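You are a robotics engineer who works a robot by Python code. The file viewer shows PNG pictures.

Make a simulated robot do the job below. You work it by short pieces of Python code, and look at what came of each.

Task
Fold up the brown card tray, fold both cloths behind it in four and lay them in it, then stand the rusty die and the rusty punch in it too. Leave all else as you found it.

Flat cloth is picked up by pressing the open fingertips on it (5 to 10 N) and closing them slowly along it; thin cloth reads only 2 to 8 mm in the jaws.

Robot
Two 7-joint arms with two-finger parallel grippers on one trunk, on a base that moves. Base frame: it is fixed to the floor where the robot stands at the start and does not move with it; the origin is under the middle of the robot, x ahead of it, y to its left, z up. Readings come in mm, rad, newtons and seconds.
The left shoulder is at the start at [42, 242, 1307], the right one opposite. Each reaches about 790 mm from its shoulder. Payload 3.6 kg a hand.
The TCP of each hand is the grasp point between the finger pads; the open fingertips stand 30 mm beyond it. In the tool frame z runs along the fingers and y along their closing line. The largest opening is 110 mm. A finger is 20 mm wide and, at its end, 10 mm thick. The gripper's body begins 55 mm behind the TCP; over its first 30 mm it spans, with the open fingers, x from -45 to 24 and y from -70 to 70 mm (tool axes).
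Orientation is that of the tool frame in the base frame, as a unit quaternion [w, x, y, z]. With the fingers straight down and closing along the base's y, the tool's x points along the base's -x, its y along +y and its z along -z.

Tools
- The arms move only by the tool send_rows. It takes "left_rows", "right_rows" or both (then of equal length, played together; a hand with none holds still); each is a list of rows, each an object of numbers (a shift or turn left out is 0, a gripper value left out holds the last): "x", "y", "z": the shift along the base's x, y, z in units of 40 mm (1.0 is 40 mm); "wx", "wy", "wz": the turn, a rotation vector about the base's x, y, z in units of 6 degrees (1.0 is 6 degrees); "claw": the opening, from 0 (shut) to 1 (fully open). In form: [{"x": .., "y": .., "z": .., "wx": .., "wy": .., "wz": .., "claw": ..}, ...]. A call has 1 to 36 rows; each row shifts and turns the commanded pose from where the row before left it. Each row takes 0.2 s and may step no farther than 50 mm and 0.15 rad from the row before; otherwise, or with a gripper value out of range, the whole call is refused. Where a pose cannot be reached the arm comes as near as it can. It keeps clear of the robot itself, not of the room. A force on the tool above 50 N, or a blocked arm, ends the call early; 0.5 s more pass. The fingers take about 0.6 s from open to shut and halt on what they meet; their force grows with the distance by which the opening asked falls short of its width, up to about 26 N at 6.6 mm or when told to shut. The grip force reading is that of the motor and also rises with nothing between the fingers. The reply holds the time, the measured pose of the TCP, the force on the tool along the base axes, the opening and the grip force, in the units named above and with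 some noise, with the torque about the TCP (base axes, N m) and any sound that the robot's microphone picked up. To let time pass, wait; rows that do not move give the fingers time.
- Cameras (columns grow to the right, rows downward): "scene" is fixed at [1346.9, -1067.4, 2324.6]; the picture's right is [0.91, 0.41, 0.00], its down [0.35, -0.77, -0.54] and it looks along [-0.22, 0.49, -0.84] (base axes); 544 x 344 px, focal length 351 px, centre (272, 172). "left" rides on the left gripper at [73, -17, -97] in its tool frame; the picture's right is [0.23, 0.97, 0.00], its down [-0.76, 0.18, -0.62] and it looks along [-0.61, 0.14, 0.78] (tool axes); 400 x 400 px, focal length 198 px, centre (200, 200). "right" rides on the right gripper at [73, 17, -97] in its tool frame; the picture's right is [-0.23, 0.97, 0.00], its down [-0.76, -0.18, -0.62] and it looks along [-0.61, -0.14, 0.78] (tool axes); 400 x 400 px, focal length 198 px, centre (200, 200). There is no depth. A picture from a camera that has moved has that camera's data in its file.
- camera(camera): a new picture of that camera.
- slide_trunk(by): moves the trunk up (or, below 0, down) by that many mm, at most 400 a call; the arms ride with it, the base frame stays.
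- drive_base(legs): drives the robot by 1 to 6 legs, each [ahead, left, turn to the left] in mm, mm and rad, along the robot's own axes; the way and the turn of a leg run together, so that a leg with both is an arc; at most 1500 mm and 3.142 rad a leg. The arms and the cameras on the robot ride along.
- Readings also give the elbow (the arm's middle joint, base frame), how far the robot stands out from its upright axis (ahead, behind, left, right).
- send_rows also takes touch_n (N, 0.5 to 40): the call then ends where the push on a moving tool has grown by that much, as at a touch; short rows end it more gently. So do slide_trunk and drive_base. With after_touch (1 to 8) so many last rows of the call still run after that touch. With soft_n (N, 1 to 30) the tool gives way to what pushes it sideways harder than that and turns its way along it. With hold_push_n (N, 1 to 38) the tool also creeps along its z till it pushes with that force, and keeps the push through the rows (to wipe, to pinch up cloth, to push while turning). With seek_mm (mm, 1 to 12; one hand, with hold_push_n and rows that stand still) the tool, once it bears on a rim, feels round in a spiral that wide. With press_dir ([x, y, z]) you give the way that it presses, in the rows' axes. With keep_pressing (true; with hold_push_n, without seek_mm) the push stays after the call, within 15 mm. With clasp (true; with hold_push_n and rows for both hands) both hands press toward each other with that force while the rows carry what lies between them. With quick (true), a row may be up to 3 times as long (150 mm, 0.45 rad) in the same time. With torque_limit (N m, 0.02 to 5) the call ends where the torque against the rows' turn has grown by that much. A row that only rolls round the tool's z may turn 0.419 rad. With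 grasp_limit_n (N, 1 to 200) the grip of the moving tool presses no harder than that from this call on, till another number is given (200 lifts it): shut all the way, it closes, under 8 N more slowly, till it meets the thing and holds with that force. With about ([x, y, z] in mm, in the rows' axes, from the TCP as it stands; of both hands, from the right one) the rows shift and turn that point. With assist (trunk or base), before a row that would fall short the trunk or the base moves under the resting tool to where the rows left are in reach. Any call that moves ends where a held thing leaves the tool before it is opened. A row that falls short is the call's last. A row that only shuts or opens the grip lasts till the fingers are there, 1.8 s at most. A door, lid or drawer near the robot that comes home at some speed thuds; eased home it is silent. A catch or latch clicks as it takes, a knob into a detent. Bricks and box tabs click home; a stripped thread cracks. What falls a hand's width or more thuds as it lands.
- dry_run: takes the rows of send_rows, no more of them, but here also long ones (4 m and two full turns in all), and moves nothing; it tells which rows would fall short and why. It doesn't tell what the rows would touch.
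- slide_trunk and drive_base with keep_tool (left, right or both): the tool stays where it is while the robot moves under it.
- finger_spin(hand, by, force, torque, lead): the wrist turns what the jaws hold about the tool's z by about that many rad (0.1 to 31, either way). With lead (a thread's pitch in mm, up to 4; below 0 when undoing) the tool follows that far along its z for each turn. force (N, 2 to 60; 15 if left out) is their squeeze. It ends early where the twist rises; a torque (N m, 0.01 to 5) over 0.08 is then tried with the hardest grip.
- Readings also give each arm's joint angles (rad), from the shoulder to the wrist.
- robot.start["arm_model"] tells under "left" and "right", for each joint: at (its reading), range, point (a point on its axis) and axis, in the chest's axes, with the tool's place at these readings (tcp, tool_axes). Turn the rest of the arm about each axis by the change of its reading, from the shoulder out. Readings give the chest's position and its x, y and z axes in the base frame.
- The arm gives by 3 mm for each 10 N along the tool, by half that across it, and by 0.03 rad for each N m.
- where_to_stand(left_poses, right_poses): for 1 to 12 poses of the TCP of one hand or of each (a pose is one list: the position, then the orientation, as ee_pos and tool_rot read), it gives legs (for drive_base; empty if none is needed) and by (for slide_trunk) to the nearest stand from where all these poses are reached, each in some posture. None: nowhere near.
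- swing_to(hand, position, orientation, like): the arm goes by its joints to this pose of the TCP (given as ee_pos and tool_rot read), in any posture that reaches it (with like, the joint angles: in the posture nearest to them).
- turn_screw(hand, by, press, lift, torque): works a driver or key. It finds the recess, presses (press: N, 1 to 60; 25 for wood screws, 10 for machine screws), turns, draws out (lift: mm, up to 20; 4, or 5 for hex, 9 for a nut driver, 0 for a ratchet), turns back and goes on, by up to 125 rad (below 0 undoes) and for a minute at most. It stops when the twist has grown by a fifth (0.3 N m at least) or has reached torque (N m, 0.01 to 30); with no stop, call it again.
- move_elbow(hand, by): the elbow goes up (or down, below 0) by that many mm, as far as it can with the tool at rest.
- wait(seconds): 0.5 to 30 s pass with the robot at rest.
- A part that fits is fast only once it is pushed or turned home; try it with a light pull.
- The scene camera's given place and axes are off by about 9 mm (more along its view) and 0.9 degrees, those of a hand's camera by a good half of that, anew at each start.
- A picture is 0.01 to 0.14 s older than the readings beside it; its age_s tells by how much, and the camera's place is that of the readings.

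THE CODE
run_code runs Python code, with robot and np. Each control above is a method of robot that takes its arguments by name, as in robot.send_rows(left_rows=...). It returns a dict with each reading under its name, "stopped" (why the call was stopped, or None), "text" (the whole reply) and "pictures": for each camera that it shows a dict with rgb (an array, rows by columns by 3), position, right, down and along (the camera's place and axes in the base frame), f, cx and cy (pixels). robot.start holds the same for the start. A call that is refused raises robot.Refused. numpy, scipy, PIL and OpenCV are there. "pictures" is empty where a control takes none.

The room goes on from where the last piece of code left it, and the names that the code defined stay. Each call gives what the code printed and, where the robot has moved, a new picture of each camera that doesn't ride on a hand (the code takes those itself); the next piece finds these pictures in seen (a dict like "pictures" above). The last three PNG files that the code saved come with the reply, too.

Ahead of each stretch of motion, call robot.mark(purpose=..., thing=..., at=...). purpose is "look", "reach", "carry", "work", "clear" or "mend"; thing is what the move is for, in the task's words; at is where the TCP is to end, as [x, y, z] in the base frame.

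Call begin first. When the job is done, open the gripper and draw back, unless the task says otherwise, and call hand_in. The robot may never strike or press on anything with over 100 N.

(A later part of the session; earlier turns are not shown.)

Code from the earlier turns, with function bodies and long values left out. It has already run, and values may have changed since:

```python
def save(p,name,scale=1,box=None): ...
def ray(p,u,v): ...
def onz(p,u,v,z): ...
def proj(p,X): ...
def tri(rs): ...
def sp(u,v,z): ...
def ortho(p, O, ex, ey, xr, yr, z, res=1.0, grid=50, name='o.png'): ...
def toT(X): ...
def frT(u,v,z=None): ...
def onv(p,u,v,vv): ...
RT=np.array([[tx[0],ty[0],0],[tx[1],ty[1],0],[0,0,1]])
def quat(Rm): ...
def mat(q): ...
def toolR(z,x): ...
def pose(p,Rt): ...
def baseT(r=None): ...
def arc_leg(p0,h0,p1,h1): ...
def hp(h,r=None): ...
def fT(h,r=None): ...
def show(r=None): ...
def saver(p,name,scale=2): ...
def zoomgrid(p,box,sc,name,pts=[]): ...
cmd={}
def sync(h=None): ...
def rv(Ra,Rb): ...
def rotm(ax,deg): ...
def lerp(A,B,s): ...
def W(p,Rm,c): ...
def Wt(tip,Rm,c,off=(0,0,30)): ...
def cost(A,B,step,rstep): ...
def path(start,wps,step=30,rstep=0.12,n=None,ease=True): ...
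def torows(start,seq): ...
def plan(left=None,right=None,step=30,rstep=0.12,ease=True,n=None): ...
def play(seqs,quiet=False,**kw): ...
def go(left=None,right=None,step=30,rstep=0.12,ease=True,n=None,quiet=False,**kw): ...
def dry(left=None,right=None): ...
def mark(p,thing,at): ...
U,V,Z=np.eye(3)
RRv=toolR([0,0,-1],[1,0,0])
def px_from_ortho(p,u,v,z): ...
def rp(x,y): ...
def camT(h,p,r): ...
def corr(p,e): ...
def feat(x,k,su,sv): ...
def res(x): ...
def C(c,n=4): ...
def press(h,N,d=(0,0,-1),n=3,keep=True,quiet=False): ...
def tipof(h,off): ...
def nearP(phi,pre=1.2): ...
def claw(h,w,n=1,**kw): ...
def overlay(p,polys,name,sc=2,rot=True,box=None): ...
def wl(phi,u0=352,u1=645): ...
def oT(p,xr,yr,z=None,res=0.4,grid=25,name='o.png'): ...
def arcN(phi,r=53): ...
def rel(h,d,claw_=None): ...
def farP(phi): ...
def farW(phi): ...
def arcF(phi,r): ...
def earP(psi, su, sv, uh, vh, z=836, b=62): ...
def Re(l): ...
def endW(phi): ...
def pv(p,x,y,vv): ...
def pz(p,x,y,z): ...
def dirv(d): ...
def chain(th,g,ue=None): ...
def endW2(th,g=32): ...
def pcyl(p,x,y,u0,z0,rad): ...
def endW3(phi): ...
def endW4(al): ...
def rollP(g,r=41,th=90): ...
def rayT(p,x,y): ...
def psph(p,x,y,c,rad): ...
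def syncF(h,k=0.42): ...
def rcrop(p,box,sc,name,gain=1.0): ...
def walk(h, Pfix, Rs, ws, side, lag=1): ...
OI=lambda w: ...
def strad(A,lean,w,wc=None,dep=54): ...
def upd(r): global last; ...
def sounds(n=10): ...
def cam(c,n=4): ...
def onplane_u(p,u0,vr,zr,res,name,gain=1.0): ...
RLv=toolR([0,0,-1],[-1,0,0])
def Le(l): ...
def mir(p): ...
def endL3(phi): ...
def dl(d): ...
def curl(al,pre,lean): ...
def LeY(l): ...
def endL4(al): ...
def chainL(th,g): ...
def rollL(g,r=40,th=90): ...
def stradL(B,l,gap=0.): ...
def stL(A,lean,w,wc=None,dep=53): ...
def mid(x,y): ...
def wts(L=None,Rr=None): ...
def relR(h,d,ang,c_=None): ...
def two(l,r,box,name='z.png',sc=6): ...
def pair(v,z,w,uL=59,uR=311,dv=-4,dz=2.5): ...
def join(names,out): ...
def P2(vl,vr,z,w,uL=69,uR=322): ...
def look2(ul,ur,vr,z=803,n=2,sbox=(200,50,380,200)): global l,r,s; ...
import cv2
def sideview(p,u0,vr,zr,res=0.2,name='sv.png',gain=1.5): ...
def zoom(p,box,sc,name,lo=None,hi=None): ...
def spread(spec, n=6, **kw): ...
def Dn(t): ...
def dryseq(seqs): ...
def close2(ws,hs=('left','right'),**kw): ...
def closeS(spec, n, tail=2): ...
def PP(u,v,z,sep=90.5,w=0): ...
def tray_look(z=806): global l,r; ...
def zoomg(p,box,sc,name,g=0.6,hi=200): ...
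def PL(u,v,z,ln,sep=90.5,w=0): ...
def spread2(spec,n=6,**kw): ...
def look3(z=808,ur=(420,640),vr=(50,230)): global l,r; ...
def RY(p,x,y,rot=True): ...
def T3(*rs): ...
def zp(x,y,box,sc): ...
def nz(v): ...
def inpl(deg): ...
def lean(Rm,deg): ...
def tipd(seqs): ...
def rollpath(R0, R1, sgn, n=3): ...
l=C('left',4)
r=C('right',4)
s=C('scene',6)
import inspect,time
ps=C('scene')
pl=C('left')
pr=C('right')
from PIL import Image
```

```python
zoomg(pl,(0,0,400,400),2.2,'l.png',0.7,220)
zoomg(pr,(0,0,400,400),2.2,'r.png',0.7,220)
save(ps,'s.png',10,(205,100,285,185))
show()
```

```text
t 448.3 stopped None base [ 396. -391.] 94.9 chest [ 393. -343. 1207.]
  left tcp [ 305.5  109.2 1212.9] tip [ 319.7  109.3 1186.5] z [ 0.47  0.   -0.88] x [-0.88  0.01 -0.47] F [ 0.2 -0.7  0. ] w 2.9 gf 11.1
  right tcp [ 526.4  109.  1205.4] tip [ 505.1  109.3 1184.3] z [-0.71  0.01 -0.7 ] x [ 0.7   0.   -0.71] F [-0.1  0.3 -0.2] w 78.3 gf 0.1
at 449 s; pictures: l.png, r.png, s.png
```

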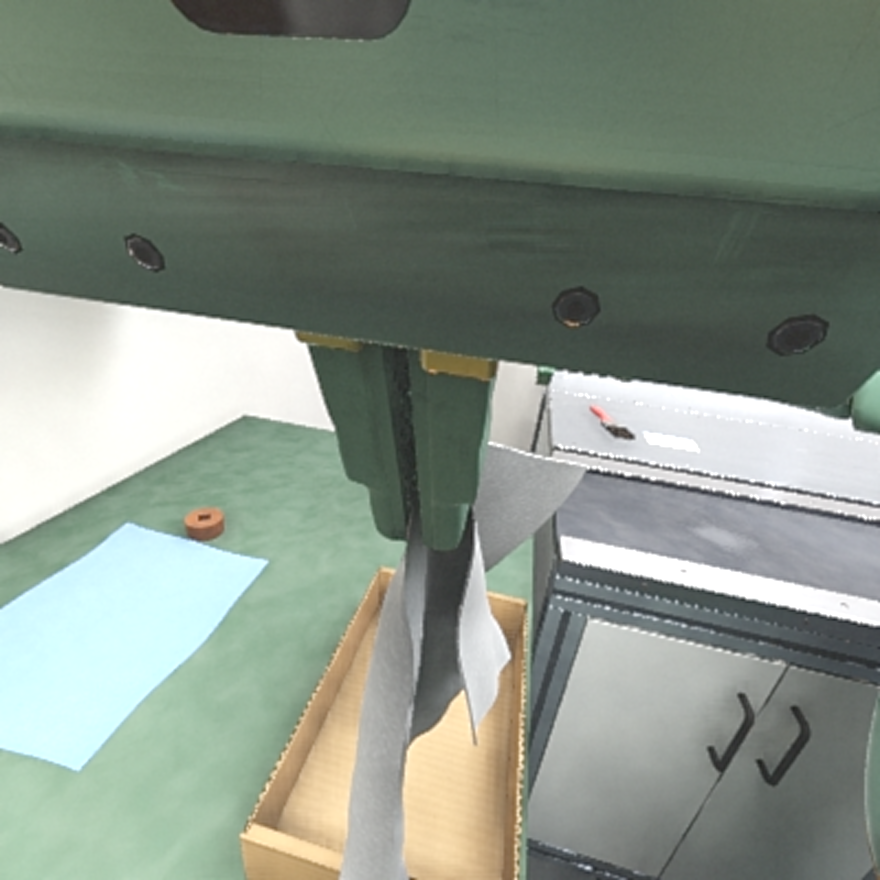

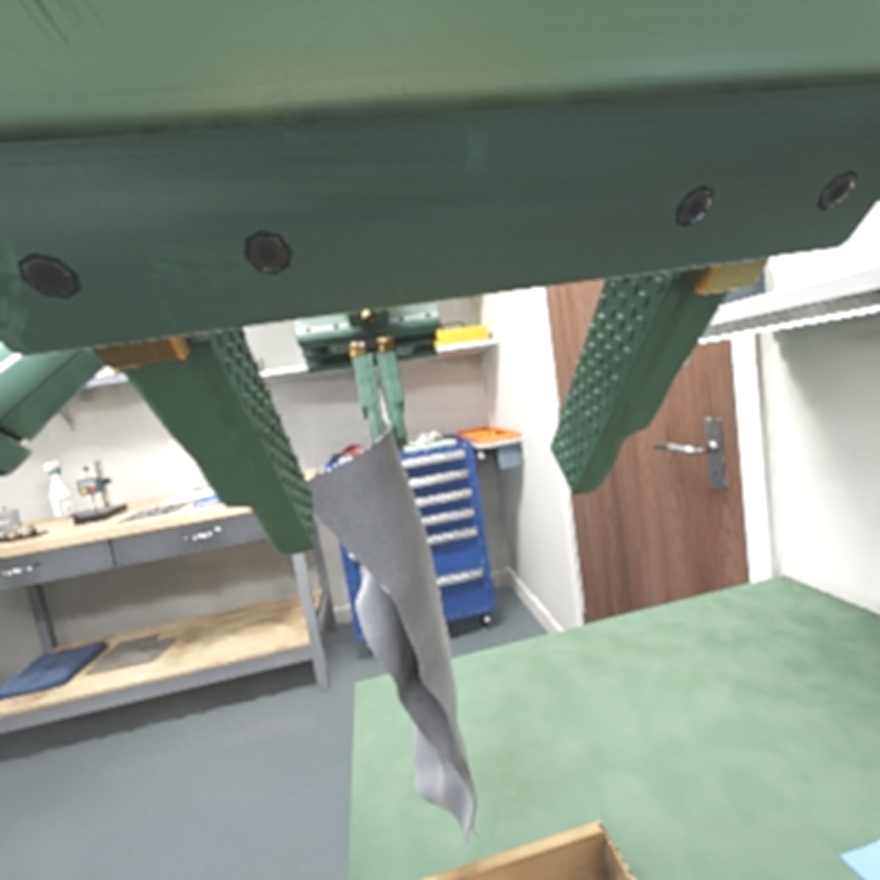

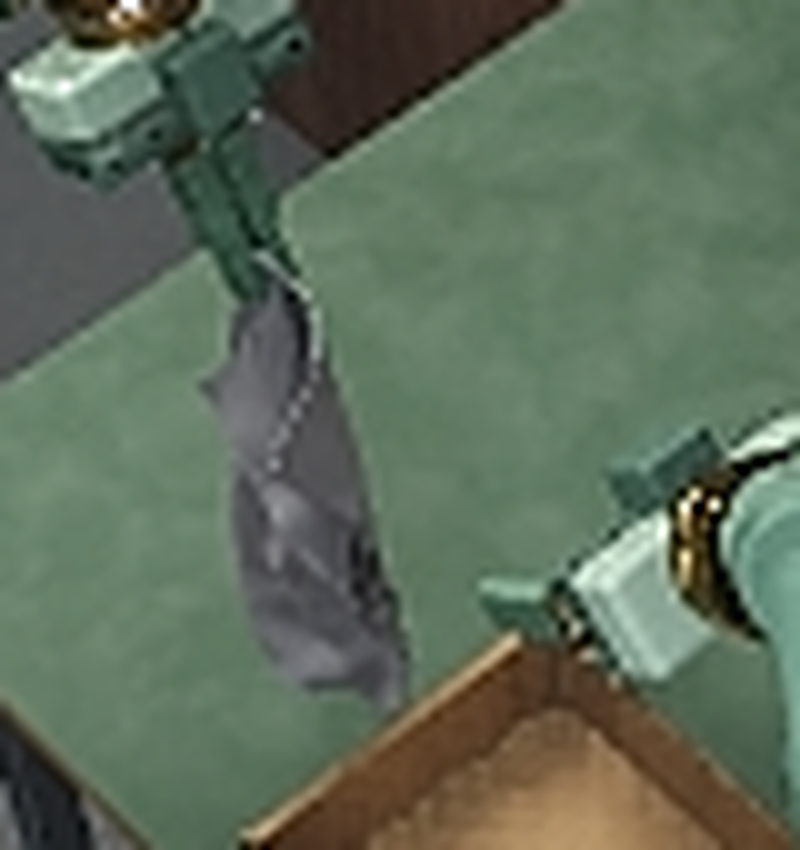

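```python
RL20=lean(RLv,20)
sq=plan(left=[Wt((330,109,1190),RL20,0)],right=[Wt((500,100,1110),lean(RRv,62),80)],rstep=0.09)
print(len(sq['left']),tipd(sq))
dryseq(sq)
```

```text
11 [184, 183, 182, 181, 181, 181, 182, 183, 185, 187, 188]
11 every row is in reach
at 449 s; pictures: scene
```

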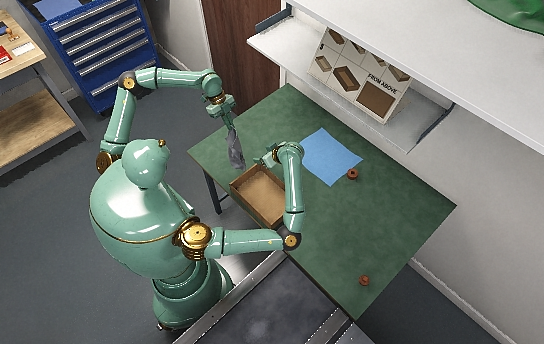

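```python
mark('mend','grey cloth',(505,100,1120))
play(sq)
pl=C('left');pr=C('right');ps=C('scene')
zoomg(pl,(60,130,340,400),3,'l.png',0.7,220)
zoomg(pr,(60,130,340,400),3,'r.png',0.7,220)
save(ps,'s.png',10,(205,100,285,185))
```

```text
t 451.8 stopped None base [ 396. -391.] 94.9 chest [ 393. -343. 1208.]
  left tcp [ 341.5  108.5 1219.8] tip [ 331.3  108.4 1191.6] z [-0.34 -0.   -0.94] x [-0.94  0.    0.34] F [-0.3  0.4 -0.4] w 2.9 gf 10.4
  right tcp [ 526.4   99.5 1123.4] tip [ 499.8   99.8 1109.4] z [-0.88  0.01 -0.47] x [ 0.47  0.01 -0.88] F [-0.7  0.8  0. ] w 78.3 gf 0.2
  > left joints allow a turn about the tool's z of: [4.538, -1.396]
  > right joints allow a turn about the tool's z of: [3.84, -3.491]
   err left [ 1.3 -0.5  1.6] [-0.2  0.  -0.1]
   err right [-0.1 -0.5 -0.7] [ 0.6  0.1 -0.3]
at 452 s; pictures: scene, l.png, r.png, s.png
```

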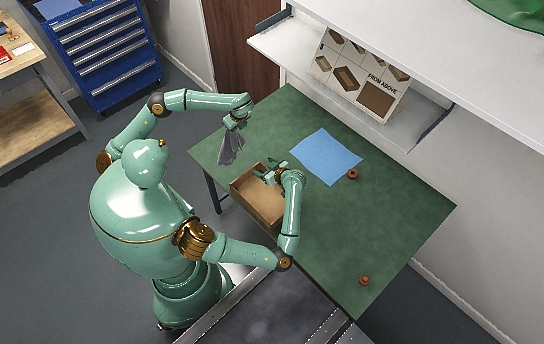

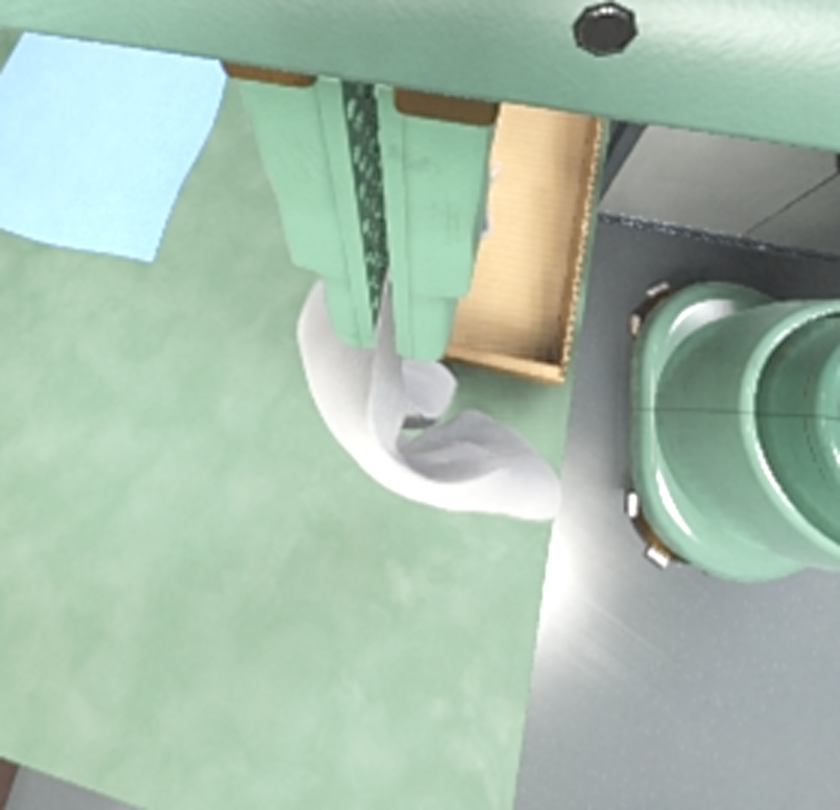

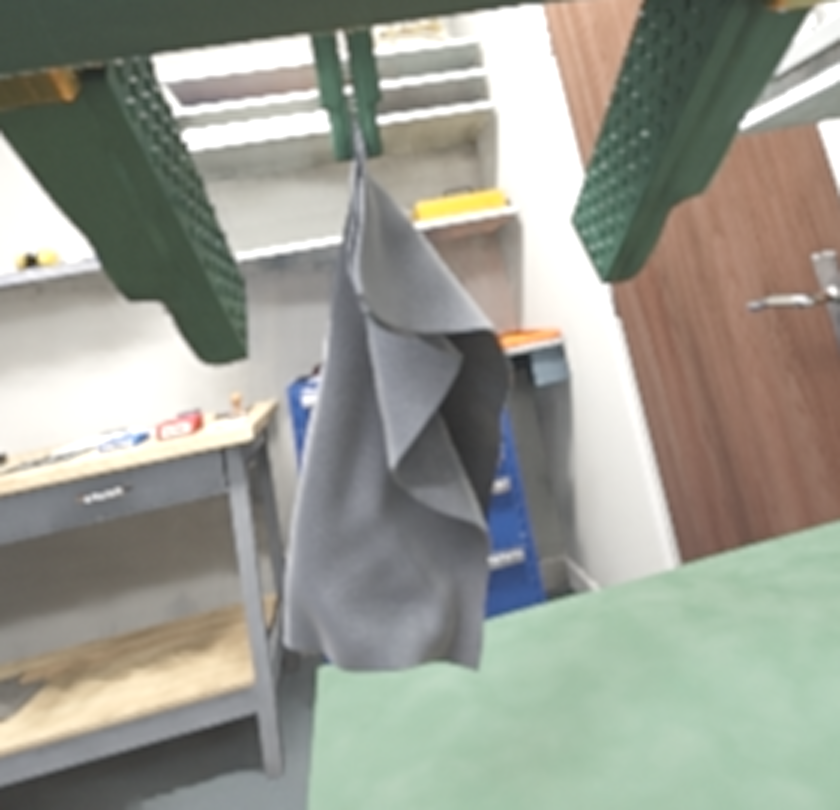

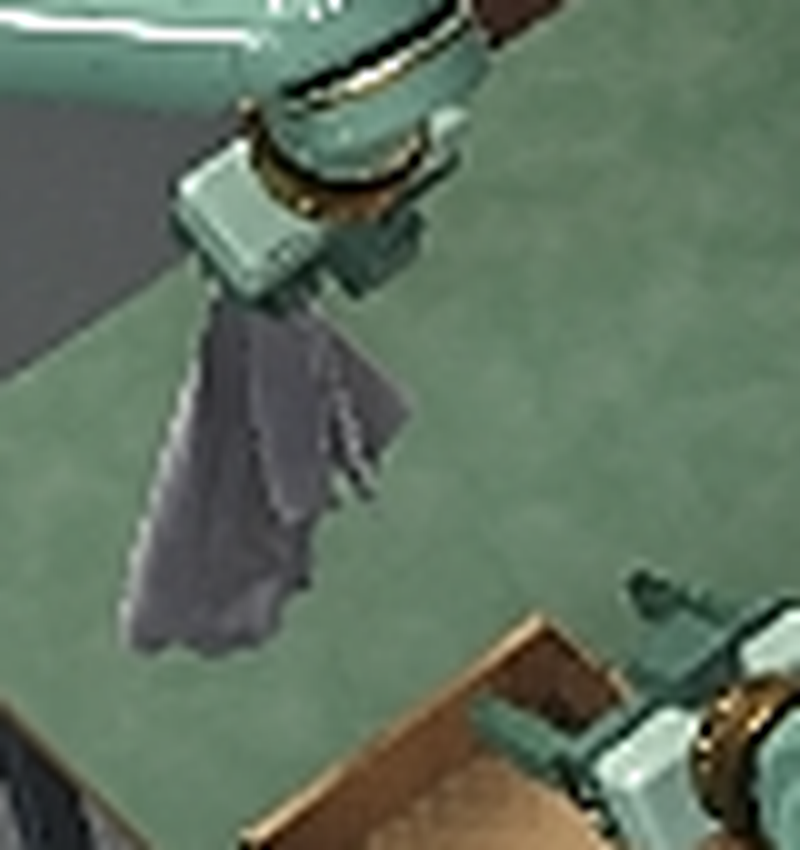

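```python
zoom(pr,(150,160,250,320),7,'r.png',20,190)
A=np.asarray(ps['rgb']).astype(np.float32)[115:175,212:256]
A=cv2.resize(A,None,fx=18,fy=18,interpolation=cv2.INTER_CUBIC)
Image.fromarray(np.clip((A-30)/(150-30)*255,0,255).astype(np.uint8)).save('s.png')
zoom(pl,(140,200,260,320),7,'l.png',60,255)
print(toT(pr['position']),toT(pl['position']))
```

```text
[ 634.31905039   82.30383918 1106.03556943] [ 313.72349797   88.75619293 1325.90316647]
at 452 s; pictures: r.png, s.png, l.png
```

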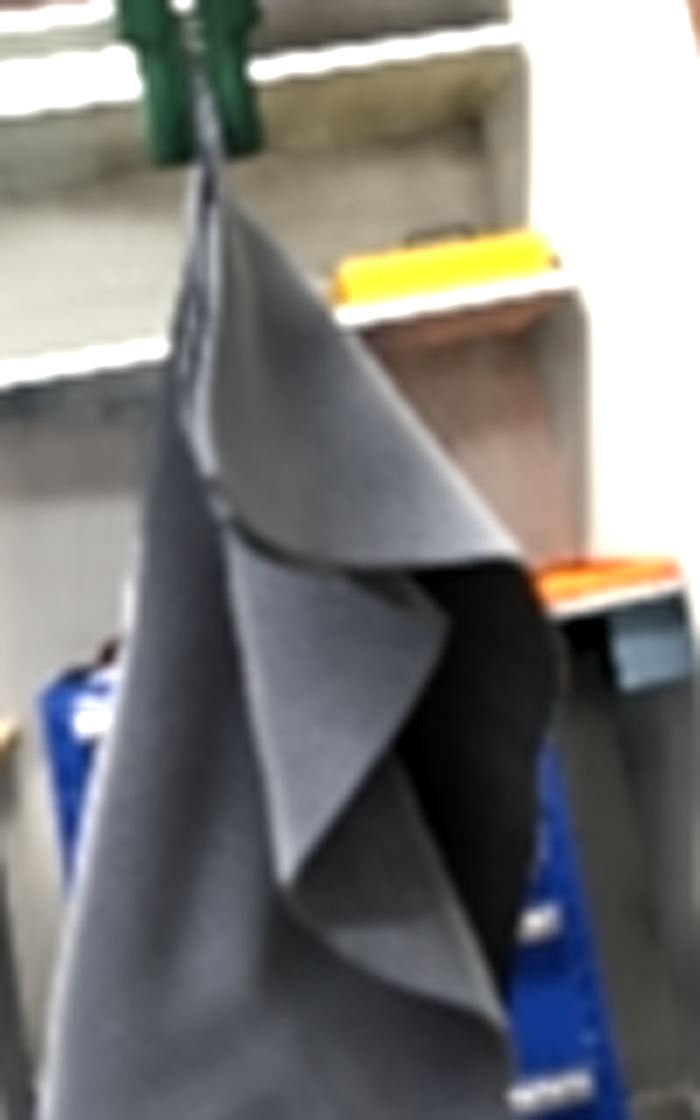

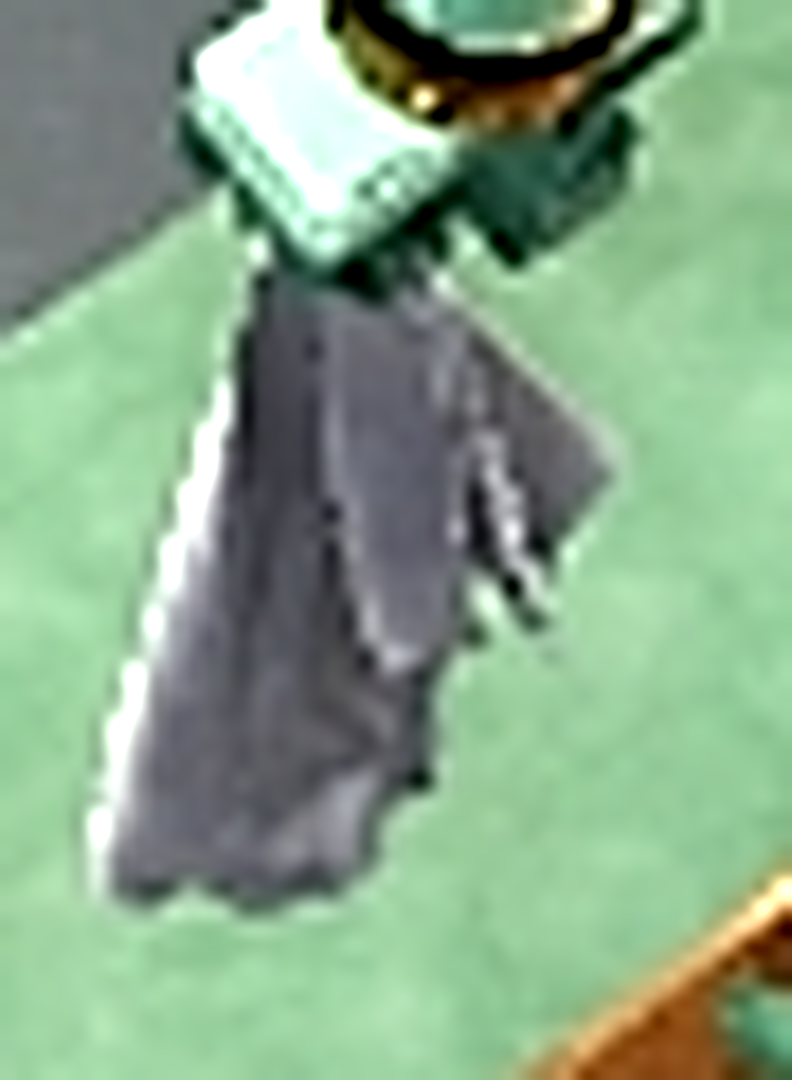

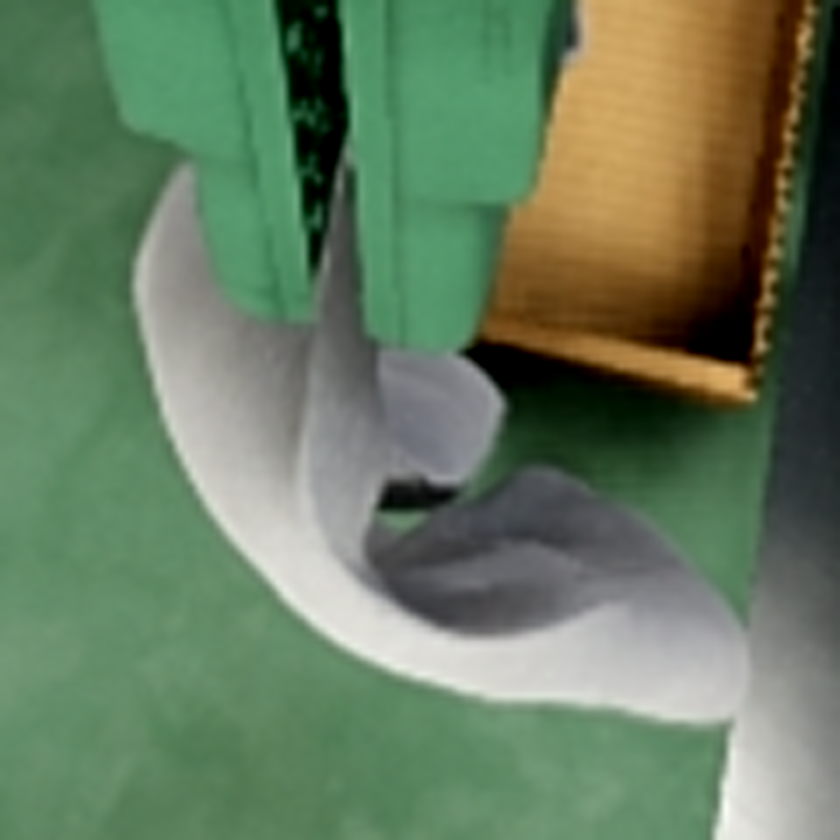

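```python
def rr(x,y): return RY(pr,150+x/7,160+y/7)
def ss(x,y): return RY(ps,212+x/18,115+y/18,rot=False)
print('far corner',T3(rr(520,560),ss(622,470)))
print('near corner',T3(rr(447,620),ss(540,630)))
print('near long edge apex',T3(rr(287,885),ss(400,670)))
print('bottom tube',T3(RY(pr,60+285/3,130+645/3),ss(100,890)))
# top edge: ray hits at given arc length from the jaw
J=np.array([337.,108.5,1207.])
for x,y in [(205,200),(200,300),(192,400),(215,490),(260,550),(330,570),(400,572),(447,620),(520,560)]:
    o,d=rr(x,y);o=toT(o);d=RT.T@d
    print((x,y),[ (o+d*(u-o[0])/d[0]).round(0).tolist() for u in (340,360,380,400)])
```

```text
far corner (array([ 348.6,  151.6, 1091.1]), array([2.5, 2.5]))
near corner (array([ 364.7,  120.9, 1080.4]), array([8.3, 8.3]))
near long edge apex (array([ 323.3,   94.3, 1034.6]), array([3.5, 3.5]))
bottom tube (array([273.2,  24.1, 950.7]), array([5., 5.]))
(205, 200) [[340.0, 99.0, 1179.0], [360.0, 98.0, 1174.0], [380.0, 97.0, 1169.0], [400.0, 96.0, 1164.0]]
(200, 300) [[340.0, 94.0, 1157.0], [360.0, 94.0, 1153.0], [380.0, 93.0, 1150.0], [400.0, 92.0, 1147.0]]
(192, 400) [[340.0, 89.0, 1136.0], [360.0, 88.0, 1134.0], [380.0, 88.0, 1132.0], [400.0, 88.0, 1130.0]]
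(215, 490) [[340.0, 90.0, 1117.0], [360.0, 90.0, 1116.0], [380.0, 89.0, 1115.0], [400.0, 89.0, 1114.0]]
(260, 550) [[340.0, 97.0, 1103.0], [360.0, 96.0, 1103.0], [380.0, 95.0, 1103.0], [400.0, 94.0, 1103.0]]
(330, 570) [[340.0, 111.0, 1096.0], [360.0, 109.0, 1096.0], [380.0, 107.0, 1097.0], [400.0, 105.0, 1098.0]]
(400, 572) [[340.0, 125.0, 1092.0], [360.0, 122.0, 1093.0], [380.0, 120.0, 1094.0], [400.0, 117.0, 1095.0]]
(447, 620) [[340.0, 133.0, 1081.0], [360.0, 130.0, 1083.0], [380.0, 126.0, 1084.0], [400.0, 123.0, 1086.0]]
(520, 560) [[340.0, 151.0, 1090.0], [360.0, 146.0, 1091.0], [380.0, 142.0, 1092.0], [400.0, 137.0, 1093.0]]
at 452 s; pictures: none, as the robot has not moved
```

```python
print(T3(rr(218,505),ss(540,630)))
print(T3(rr(218,505),ss(480,640)))
print(T3(rr(447,620),ss(480,640)))
zoom(pl,(190,160,260,230),10,'l.png',60,255)
print(T3(rr(218,505),RY(pl,222,205)))
print(T3(rr(218,505),RY(pl,224,186)))
print(T3(ss(540,630),RY(pl,224,186)))
def projT(p,X):
    d=frT(*X)-np.array(p['position']);z=d@np.array(p['along'])
    return np.array([p['cx']+p['f']*(d@np.array(p['right']))/z,p['cy']+p['f']*(d@np.array(p['down']))/z])
tipL=hp('left')[0]+30*hp('left')[1][:,2]
print('left tip in right zoom',(400-projT(pr,tipL)-[150,160])*7)
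```

```text
(array([ 386.7,   92.9, 1113.8]), array([4.1, 4.1]))
(array([ 376.7,   87.8, 1111.9]), array([1.8, 1.8]))
(array([ 354.8,  116.4, 1077.6]), array([14.8, 14.8]))
(array([ 381.3,   92.1, 1112.5]), array([2.8, 2.8]))
(array([ 404.6,   92.6, 1112. ]), array([4., 4.]))
(array([ 396.2,   93.3, 1129.4]), array([2.8, 2.8]))
left tip in right zoom [234.64949778 147.3593782 ]
at 452 s; pictures: l.png
```

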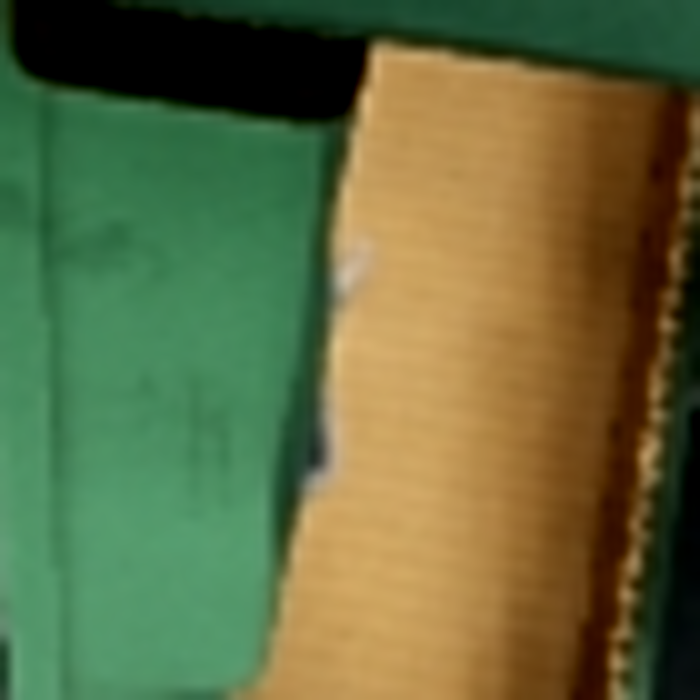

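```python
pr0=pr
R1=rotm(Z,-40)@lean(RRv,80)
print(R1.round(2))
sq=plan(right=[Wt((448,55,1150),R1,60)],rstep=0.12)
dryseq(sq)
```

```text
[[ 0.13 -0.64 -0.75]
 [-0.11 -0.77  0.63]
 [-0.98  0.   -0.17]]
8 right hand would fall short: row 7, 8 (row 7: joint 4 at its end (1 is at the shoulder); short by 8.0 mm and 0.052 rad; the last pose is in reach with the trunk moved by 50.0 mm; with assist the robot looks for a place from which the rows are in reach)
at 452 s; pictures: scene
```

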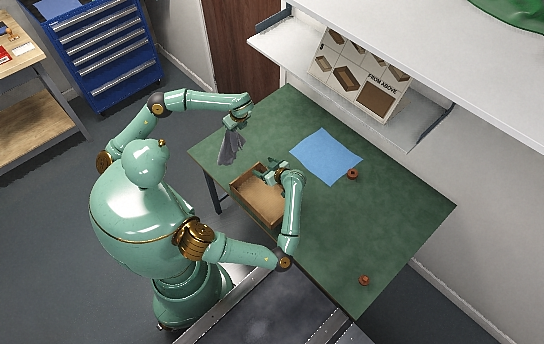

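```python
R1=rotm(Z,-32)@lean(RRv,78)
sq=plan(right=[Wt((452,70,1148),R1,60)],rstep=0.12)
r_=robot.dry_run(right_rows=torows(cmd['right'],sq['right']));print(r_['text'][:200])
if 'every row' in r_['text']:
    mark('reach','grey cloth',(470,55,1155))
    play(sq)
    pr=C('right',6)
    zoom(pr,(110,130,290,330),5,'r.png',20,200)
    print(toT(pr['position']))
```

```text
every row is in reach
t 454.3 stopped None base [ 396. -391.] 94.9 chest [ 393. -344. 1208.]
  left tcp [ 341.3  108.3 1220.1] tip [ 331.   108.2 1191.9] z [-0.34 -0.   -0.94] x [-0.94  0.    0.34] F [-0.5  0.3 -0.5] w 2.9 gf 11.3
  right tcp [ 477.1   53.2 1153.9] tip [ 452.4   69.1 1147.8] z [-0.82  0.53 -0.2 ] x [ 0.17 -0.11 -0.98] F [ 0.6  0.5 -0.1] w 60.2 gf 0.0
  > right joints allow a turn about the tool's z of: [2.618, -5.411]
   err right [ 0.2 -1.3 -0.3] [ 0.3  0.1 -0.7]
[ 550.55427314  -14.62000554 1106.71845844]
at 454 s; pictures: scene, r.png
```

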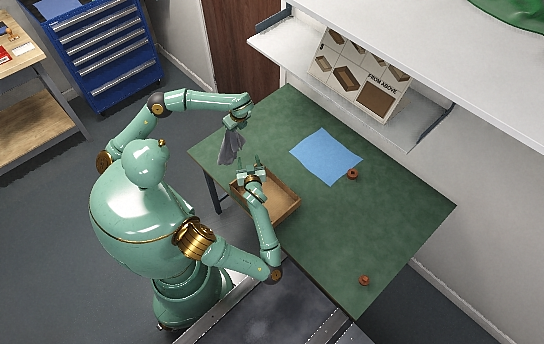

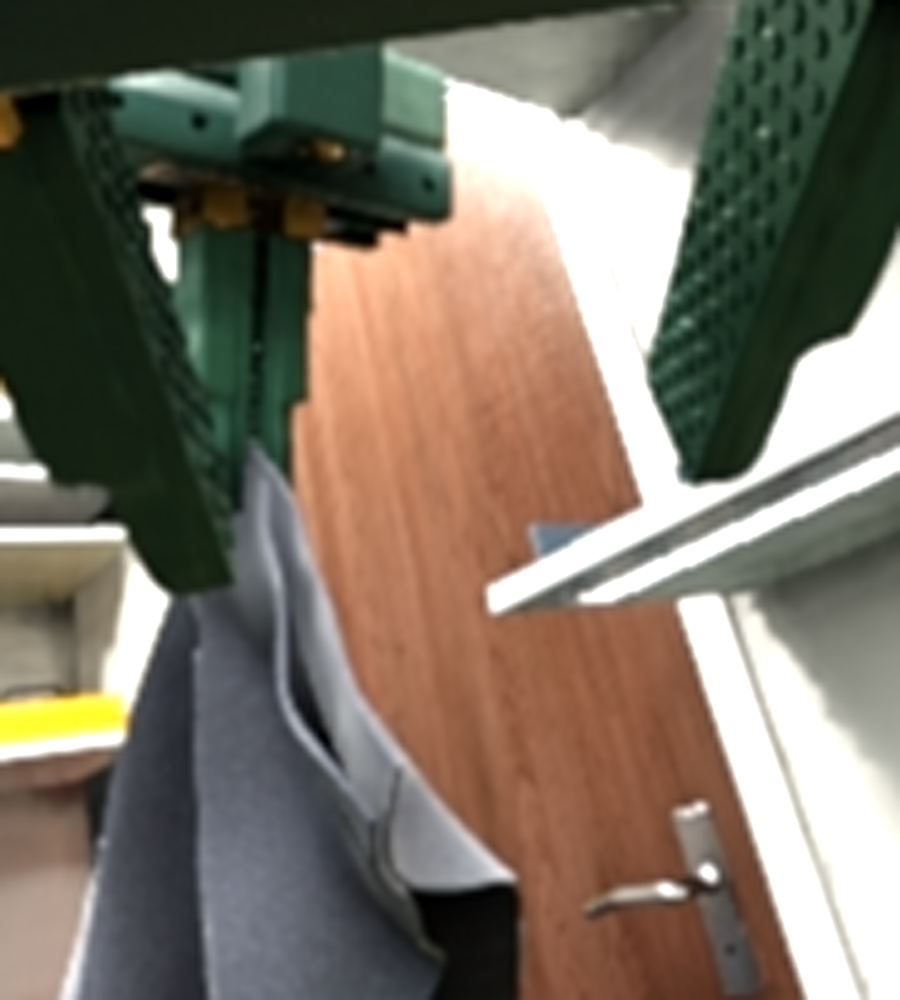

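```python
zoom(pr,(145,210,225,340),9,'r.png',40,200)
zoom(pr0,(165,165,225,255),12,'r0.png',40,180)
def r1(x,y): return RY(pr,110+x/5,130+y/5)
def rr(x,y): return RY(pr0,150+x/7,160+y/7)
print('far corner',T3(r1(400,768),rr(192,410)), T3(r1(400,768),rr(205,380)))
print('near corner',T3(r1(372,822),rr(215,480)), T3(r1(372,822),rr(190,430)))
print('far cone',T3(r1(515,882),rr(520,560)))
print('near cone',T3(r1(445,960),rr(447,620)))
print('jaw',T3(r1(250,445),rr(198,60)))
```

```text
far corner (array([ 398.8,   87.2, 1123.7]), array([4.7, 4.7])) (array([ 395.2,   90.1, 1126.4]), array([7., 7.]))
near corner (array([ 382.9,   89.5, 1114.6]), array([2.2, 2.2])) (array([ 389.7,   86. , 1119. ]), array([6.9, 6.9]))
far cone (array([ 341.9,  150.7, 1092.1]), array([2.1, 2.1]))
near cone (array([ 330. ,  134.9, 1081.2]), array([1.2, 1.2]))
jaw (array([ 331.6,  104.2, 1211.7]), array([1.5, 1.5]))
at 454 s; pictures: r.png, r0.png
```

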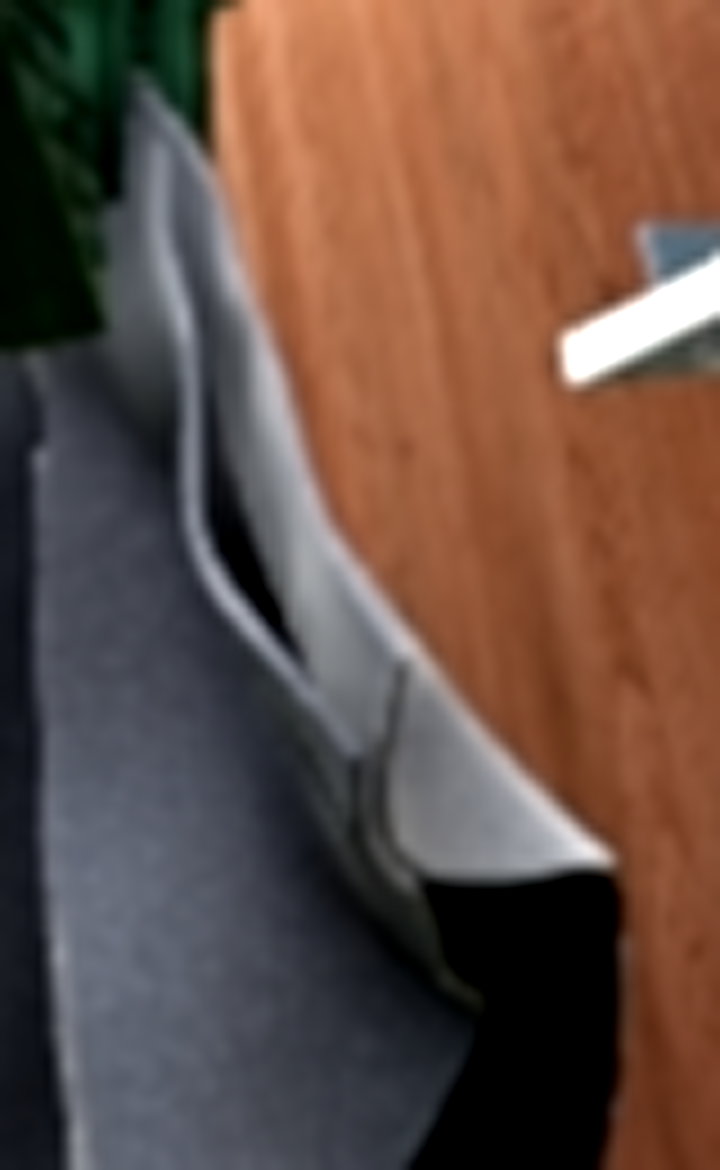

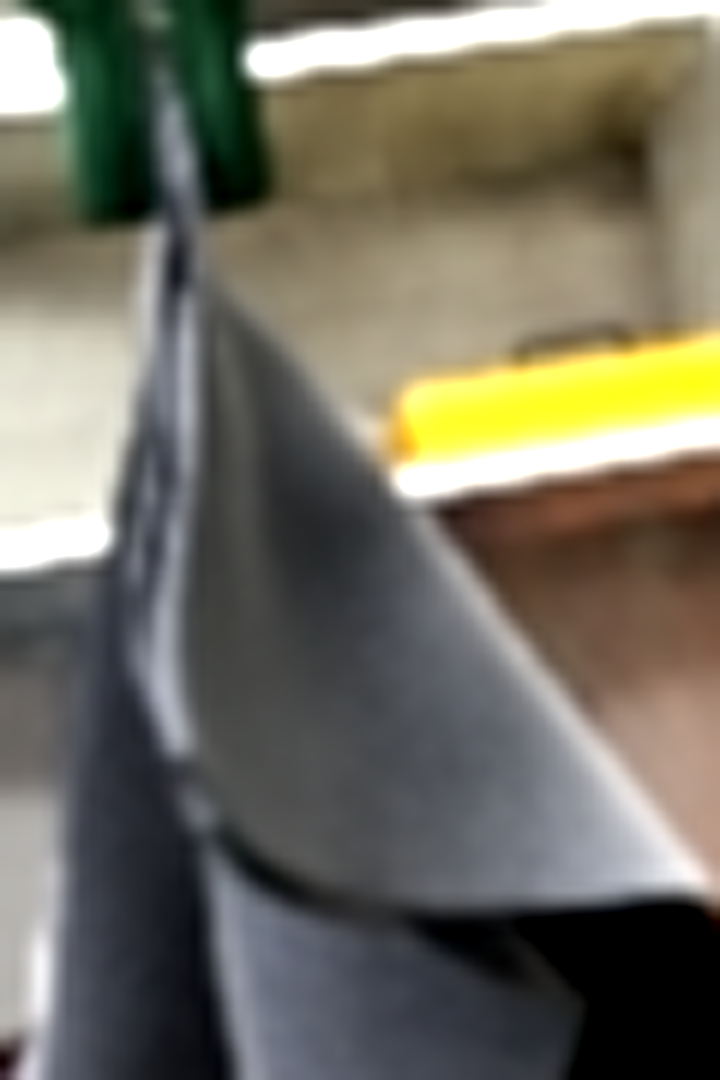

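```python
print(T3(RY(pr,190,283.3),RY(pr0,180,228.75)),T3(RY(pr,184.4,293.9),RY(pr0,181.7,234.2)))
mark('mend','grey cloth',(355,108,1220))
go(left=[Wt((340,109,1196),lean(RLv,36),0)],n=4)
pr1=pr
pr=C('right',6);pl=C('left');ps=C('scene')
zoom(pr,(125,200,235,350),7,'r.png',40,200)
zoomg(pl,(120,140,300,340),4,'l.png',0.8,255)
```

```text
(array([ 397. ,   88.1, 1117.8]), array([1.6, 1.6])) (array([ 383. ,   89.4, 1111.3]), array([1.5, 1.5]))
t 455.5 stopped None base [ 396. -391.] 94.9 chest [ 394. -343. 1208.]
  left tcp [ 357.7  108.3 1221.3] tip [ 340.2  108.3 1197. ] z [-0.59  0.   -0.81] x [-0.81  0.    0.59] F [-0.3  1.1 -1.2] w 2.9 gf 10.8
  right tcp [ 477.3   53.3 1153.4] tip [ 452.5   69.2 1147.3] z [-0.82  0.53 -0.2 ] x [ 0.17 -0.11 -0.98] F [0.1 0.2 0. ] w 60.2 gf 0.0
  > left joints allow a turn about the tool's z of: [4.189, -1.745]
   err left [ 0.1 -0.7  1. ] [-0.  -0.1 -0.1]
at 457 s; pictures: scene, r.png, l.png
```

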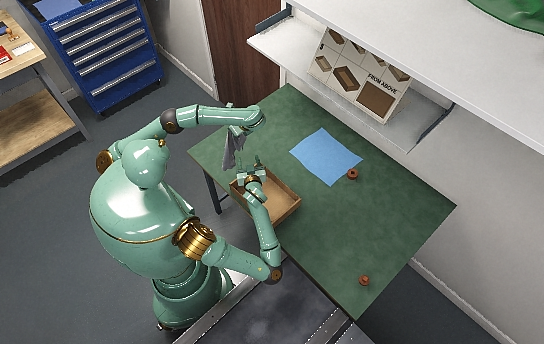

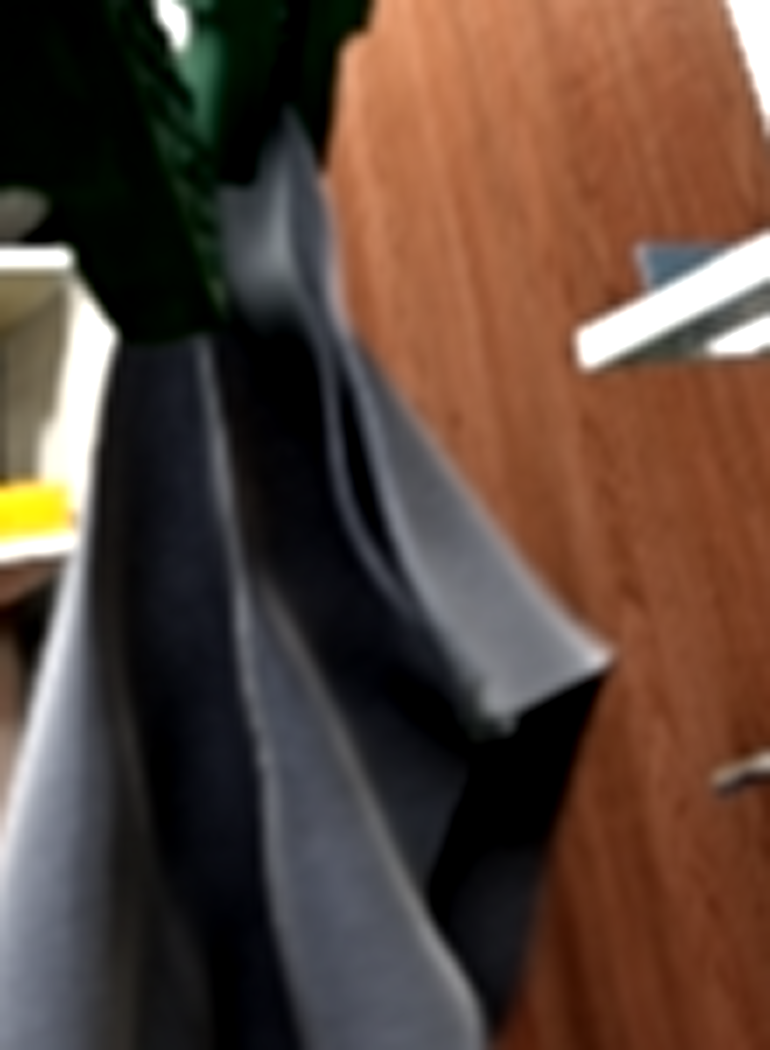

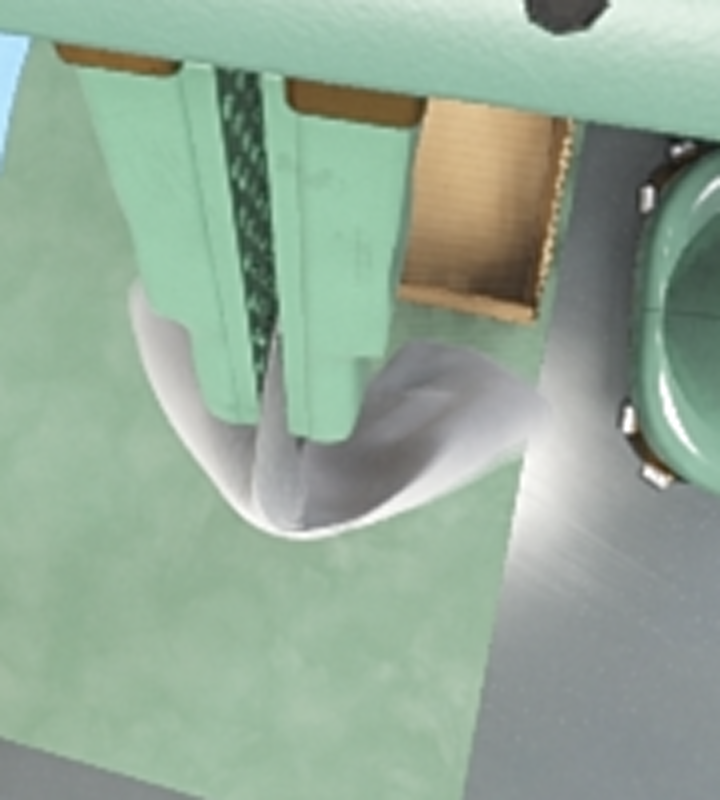

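```python
pr=C('right',12)
zoom(pr,(165,265,220,325),15,'r.png',30,150)
A=np.asarray(ps['rgb']).astype(np.float32)[120:180,215:259]
A=cv2.resize(A,None,fx=15,fy=15,interpolation=cv2.INTER_CUBIC)
Image.fromarray(np.clip((A-30)/(150-30)*255,0,255).astype(np.uint8)).save('s.png')
o,d=RY(pr,125+485/7,200+708/7);o=toT(o);d=RT.T@d
for u in (350,360,370,380,390,400): 
    X=o+d*(u-o[0])/d[0];print(X.round(0),np.linalg.norm(X-[345,105,1214]).round(0))
```

```text
[ 350.  121. 1104.] 111.0
[ 360.  114. 1104.] 111.0
[ 370.  107. 1104.] 113.0
[ 380.  100. 1104.] 115.0
[ 390.   94. 1104.] 119.0
[ 400.   87. 1105.] 124.0
at 459 s; pictures: r.png, s.png
```

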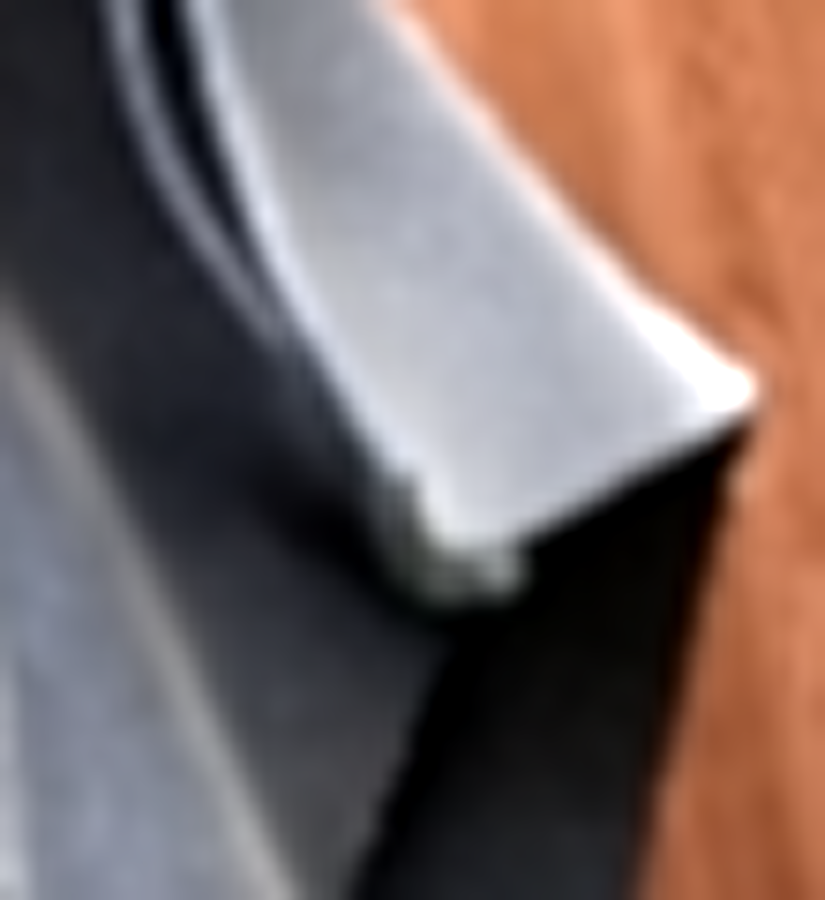

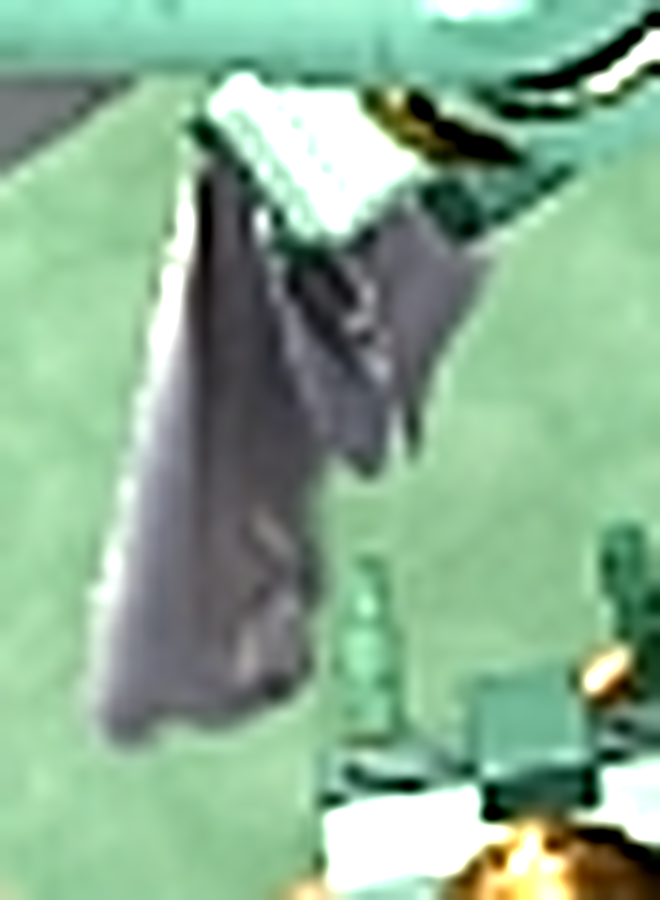

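```python
pr2=pr
print(T3(RY(pr2,192.7,297),RY(ps,242.5,150.3,rot=False)))
R2=rotm(Z,-2)@lean(RRv,88)
sq=plan(right=[Wt((432,92,1128),R2,44)],rstep=0.13)
r_=robot.dry_run(right_rows=torows(cmd['right'],sq['right']));print(r_['text'][:200])
if 'every row' in r_['text']:
    mark('reach','grey cloth',(400,95,1125))
    play(sq)
    pr=C('right',8)
    zoom(pr,(140,170,260,330),7,'r.png',20,180)
    print(toT(pr['position']))
```

```text
(array([ 384.1,   98.9, 1108.1]), array([1.7, 1.7]))
every row is in reach
t 460.6 stopped None base [ 396. -391.] 94.9 chest [ 394. -343. 1208.]
  left tcp [ 358.3  108.1 1221.3] tip [ 340.7  108.1 1197. ] z [-0.59  0.   -0.81] x [-0.81  0.    0.59] F [-0.2  0.8 -0.8] w 2.9 gf 10.6
  right tcp [ 461.9   90.2 1127.4] tip [ 432.    91.6 1126.7] z [-1.    0.05 -0.02] x [ 0.02 -0.   -1.  ] F [-0.3  0.8  0.1] w 45.2 gf 0.1
  > right joints allow a turn about the tool's z of: [4.189, -3.316]
   err right [-0.  -0.8 -1.6] [ 0.1  0.6 -0.6]
[ 549.09265905   69.11825253 1063.53350745]
at 461 s; pictures: scene, r.png
```

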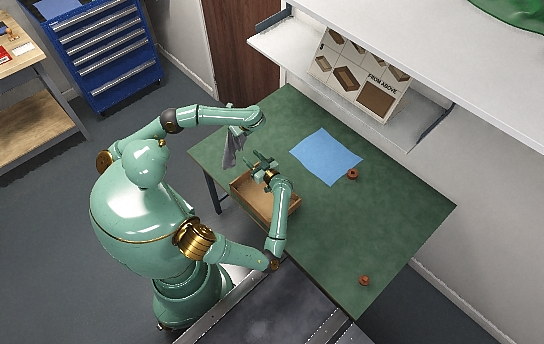

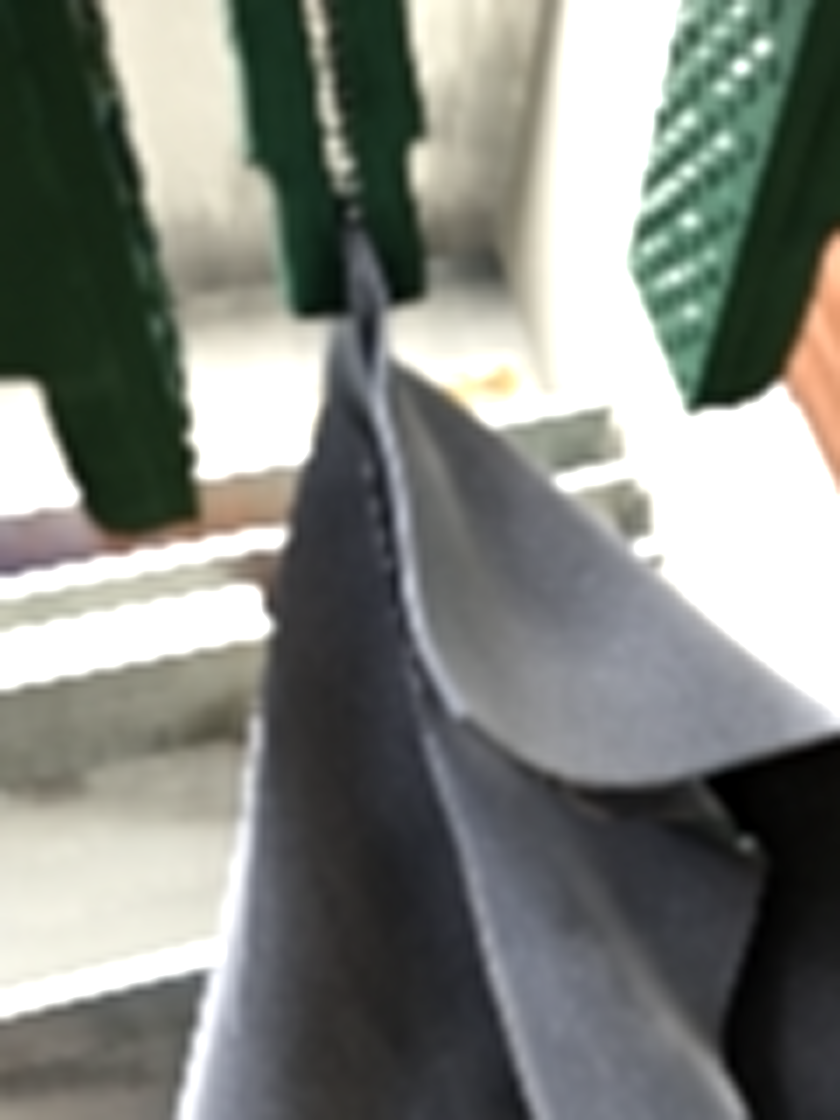

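```python
pr=C('right',12)
zoomg(pr,(180,235,255,305),13,'r.png',0.7,130)
def r3(x,y): return RY(pr,140+x/7,170+y/7)
print('far',T3(r3(462,714),RY(pr2,192.7,297)))
for q in [(440,700),(450,725),(470,735),(490,750)]:
    print('near',q,T3(r3(*q),RY(pr2,190.7,298.3)))
print('far cone',T3(r3(850,735),RY(pr2,165+750/15,265+395/15)))
```

```text
far (array([ 390.4,   93.2, 1108.6]), array([0.7, 0.7]))
near (440, 700) (array([ 392.7,   90.2, 1108.9]), array([1.9, 1.9]))
near (450, 725) (array([ 389.1,   91.7, 1108. ]), array([0.8, 0.8]))
near (470, 735) (array([ 384.7,   94.4, 1107.8]), array([0.5, 0.5]))
near (490, 750) (array([ 379.7,   97.4, 1107.4]), array([0., 0.]))
far cone (array([ 344.9,  155.9, 1107.9]), array([0.8, 0.8]))
at 461 s; pictures: r.png
```

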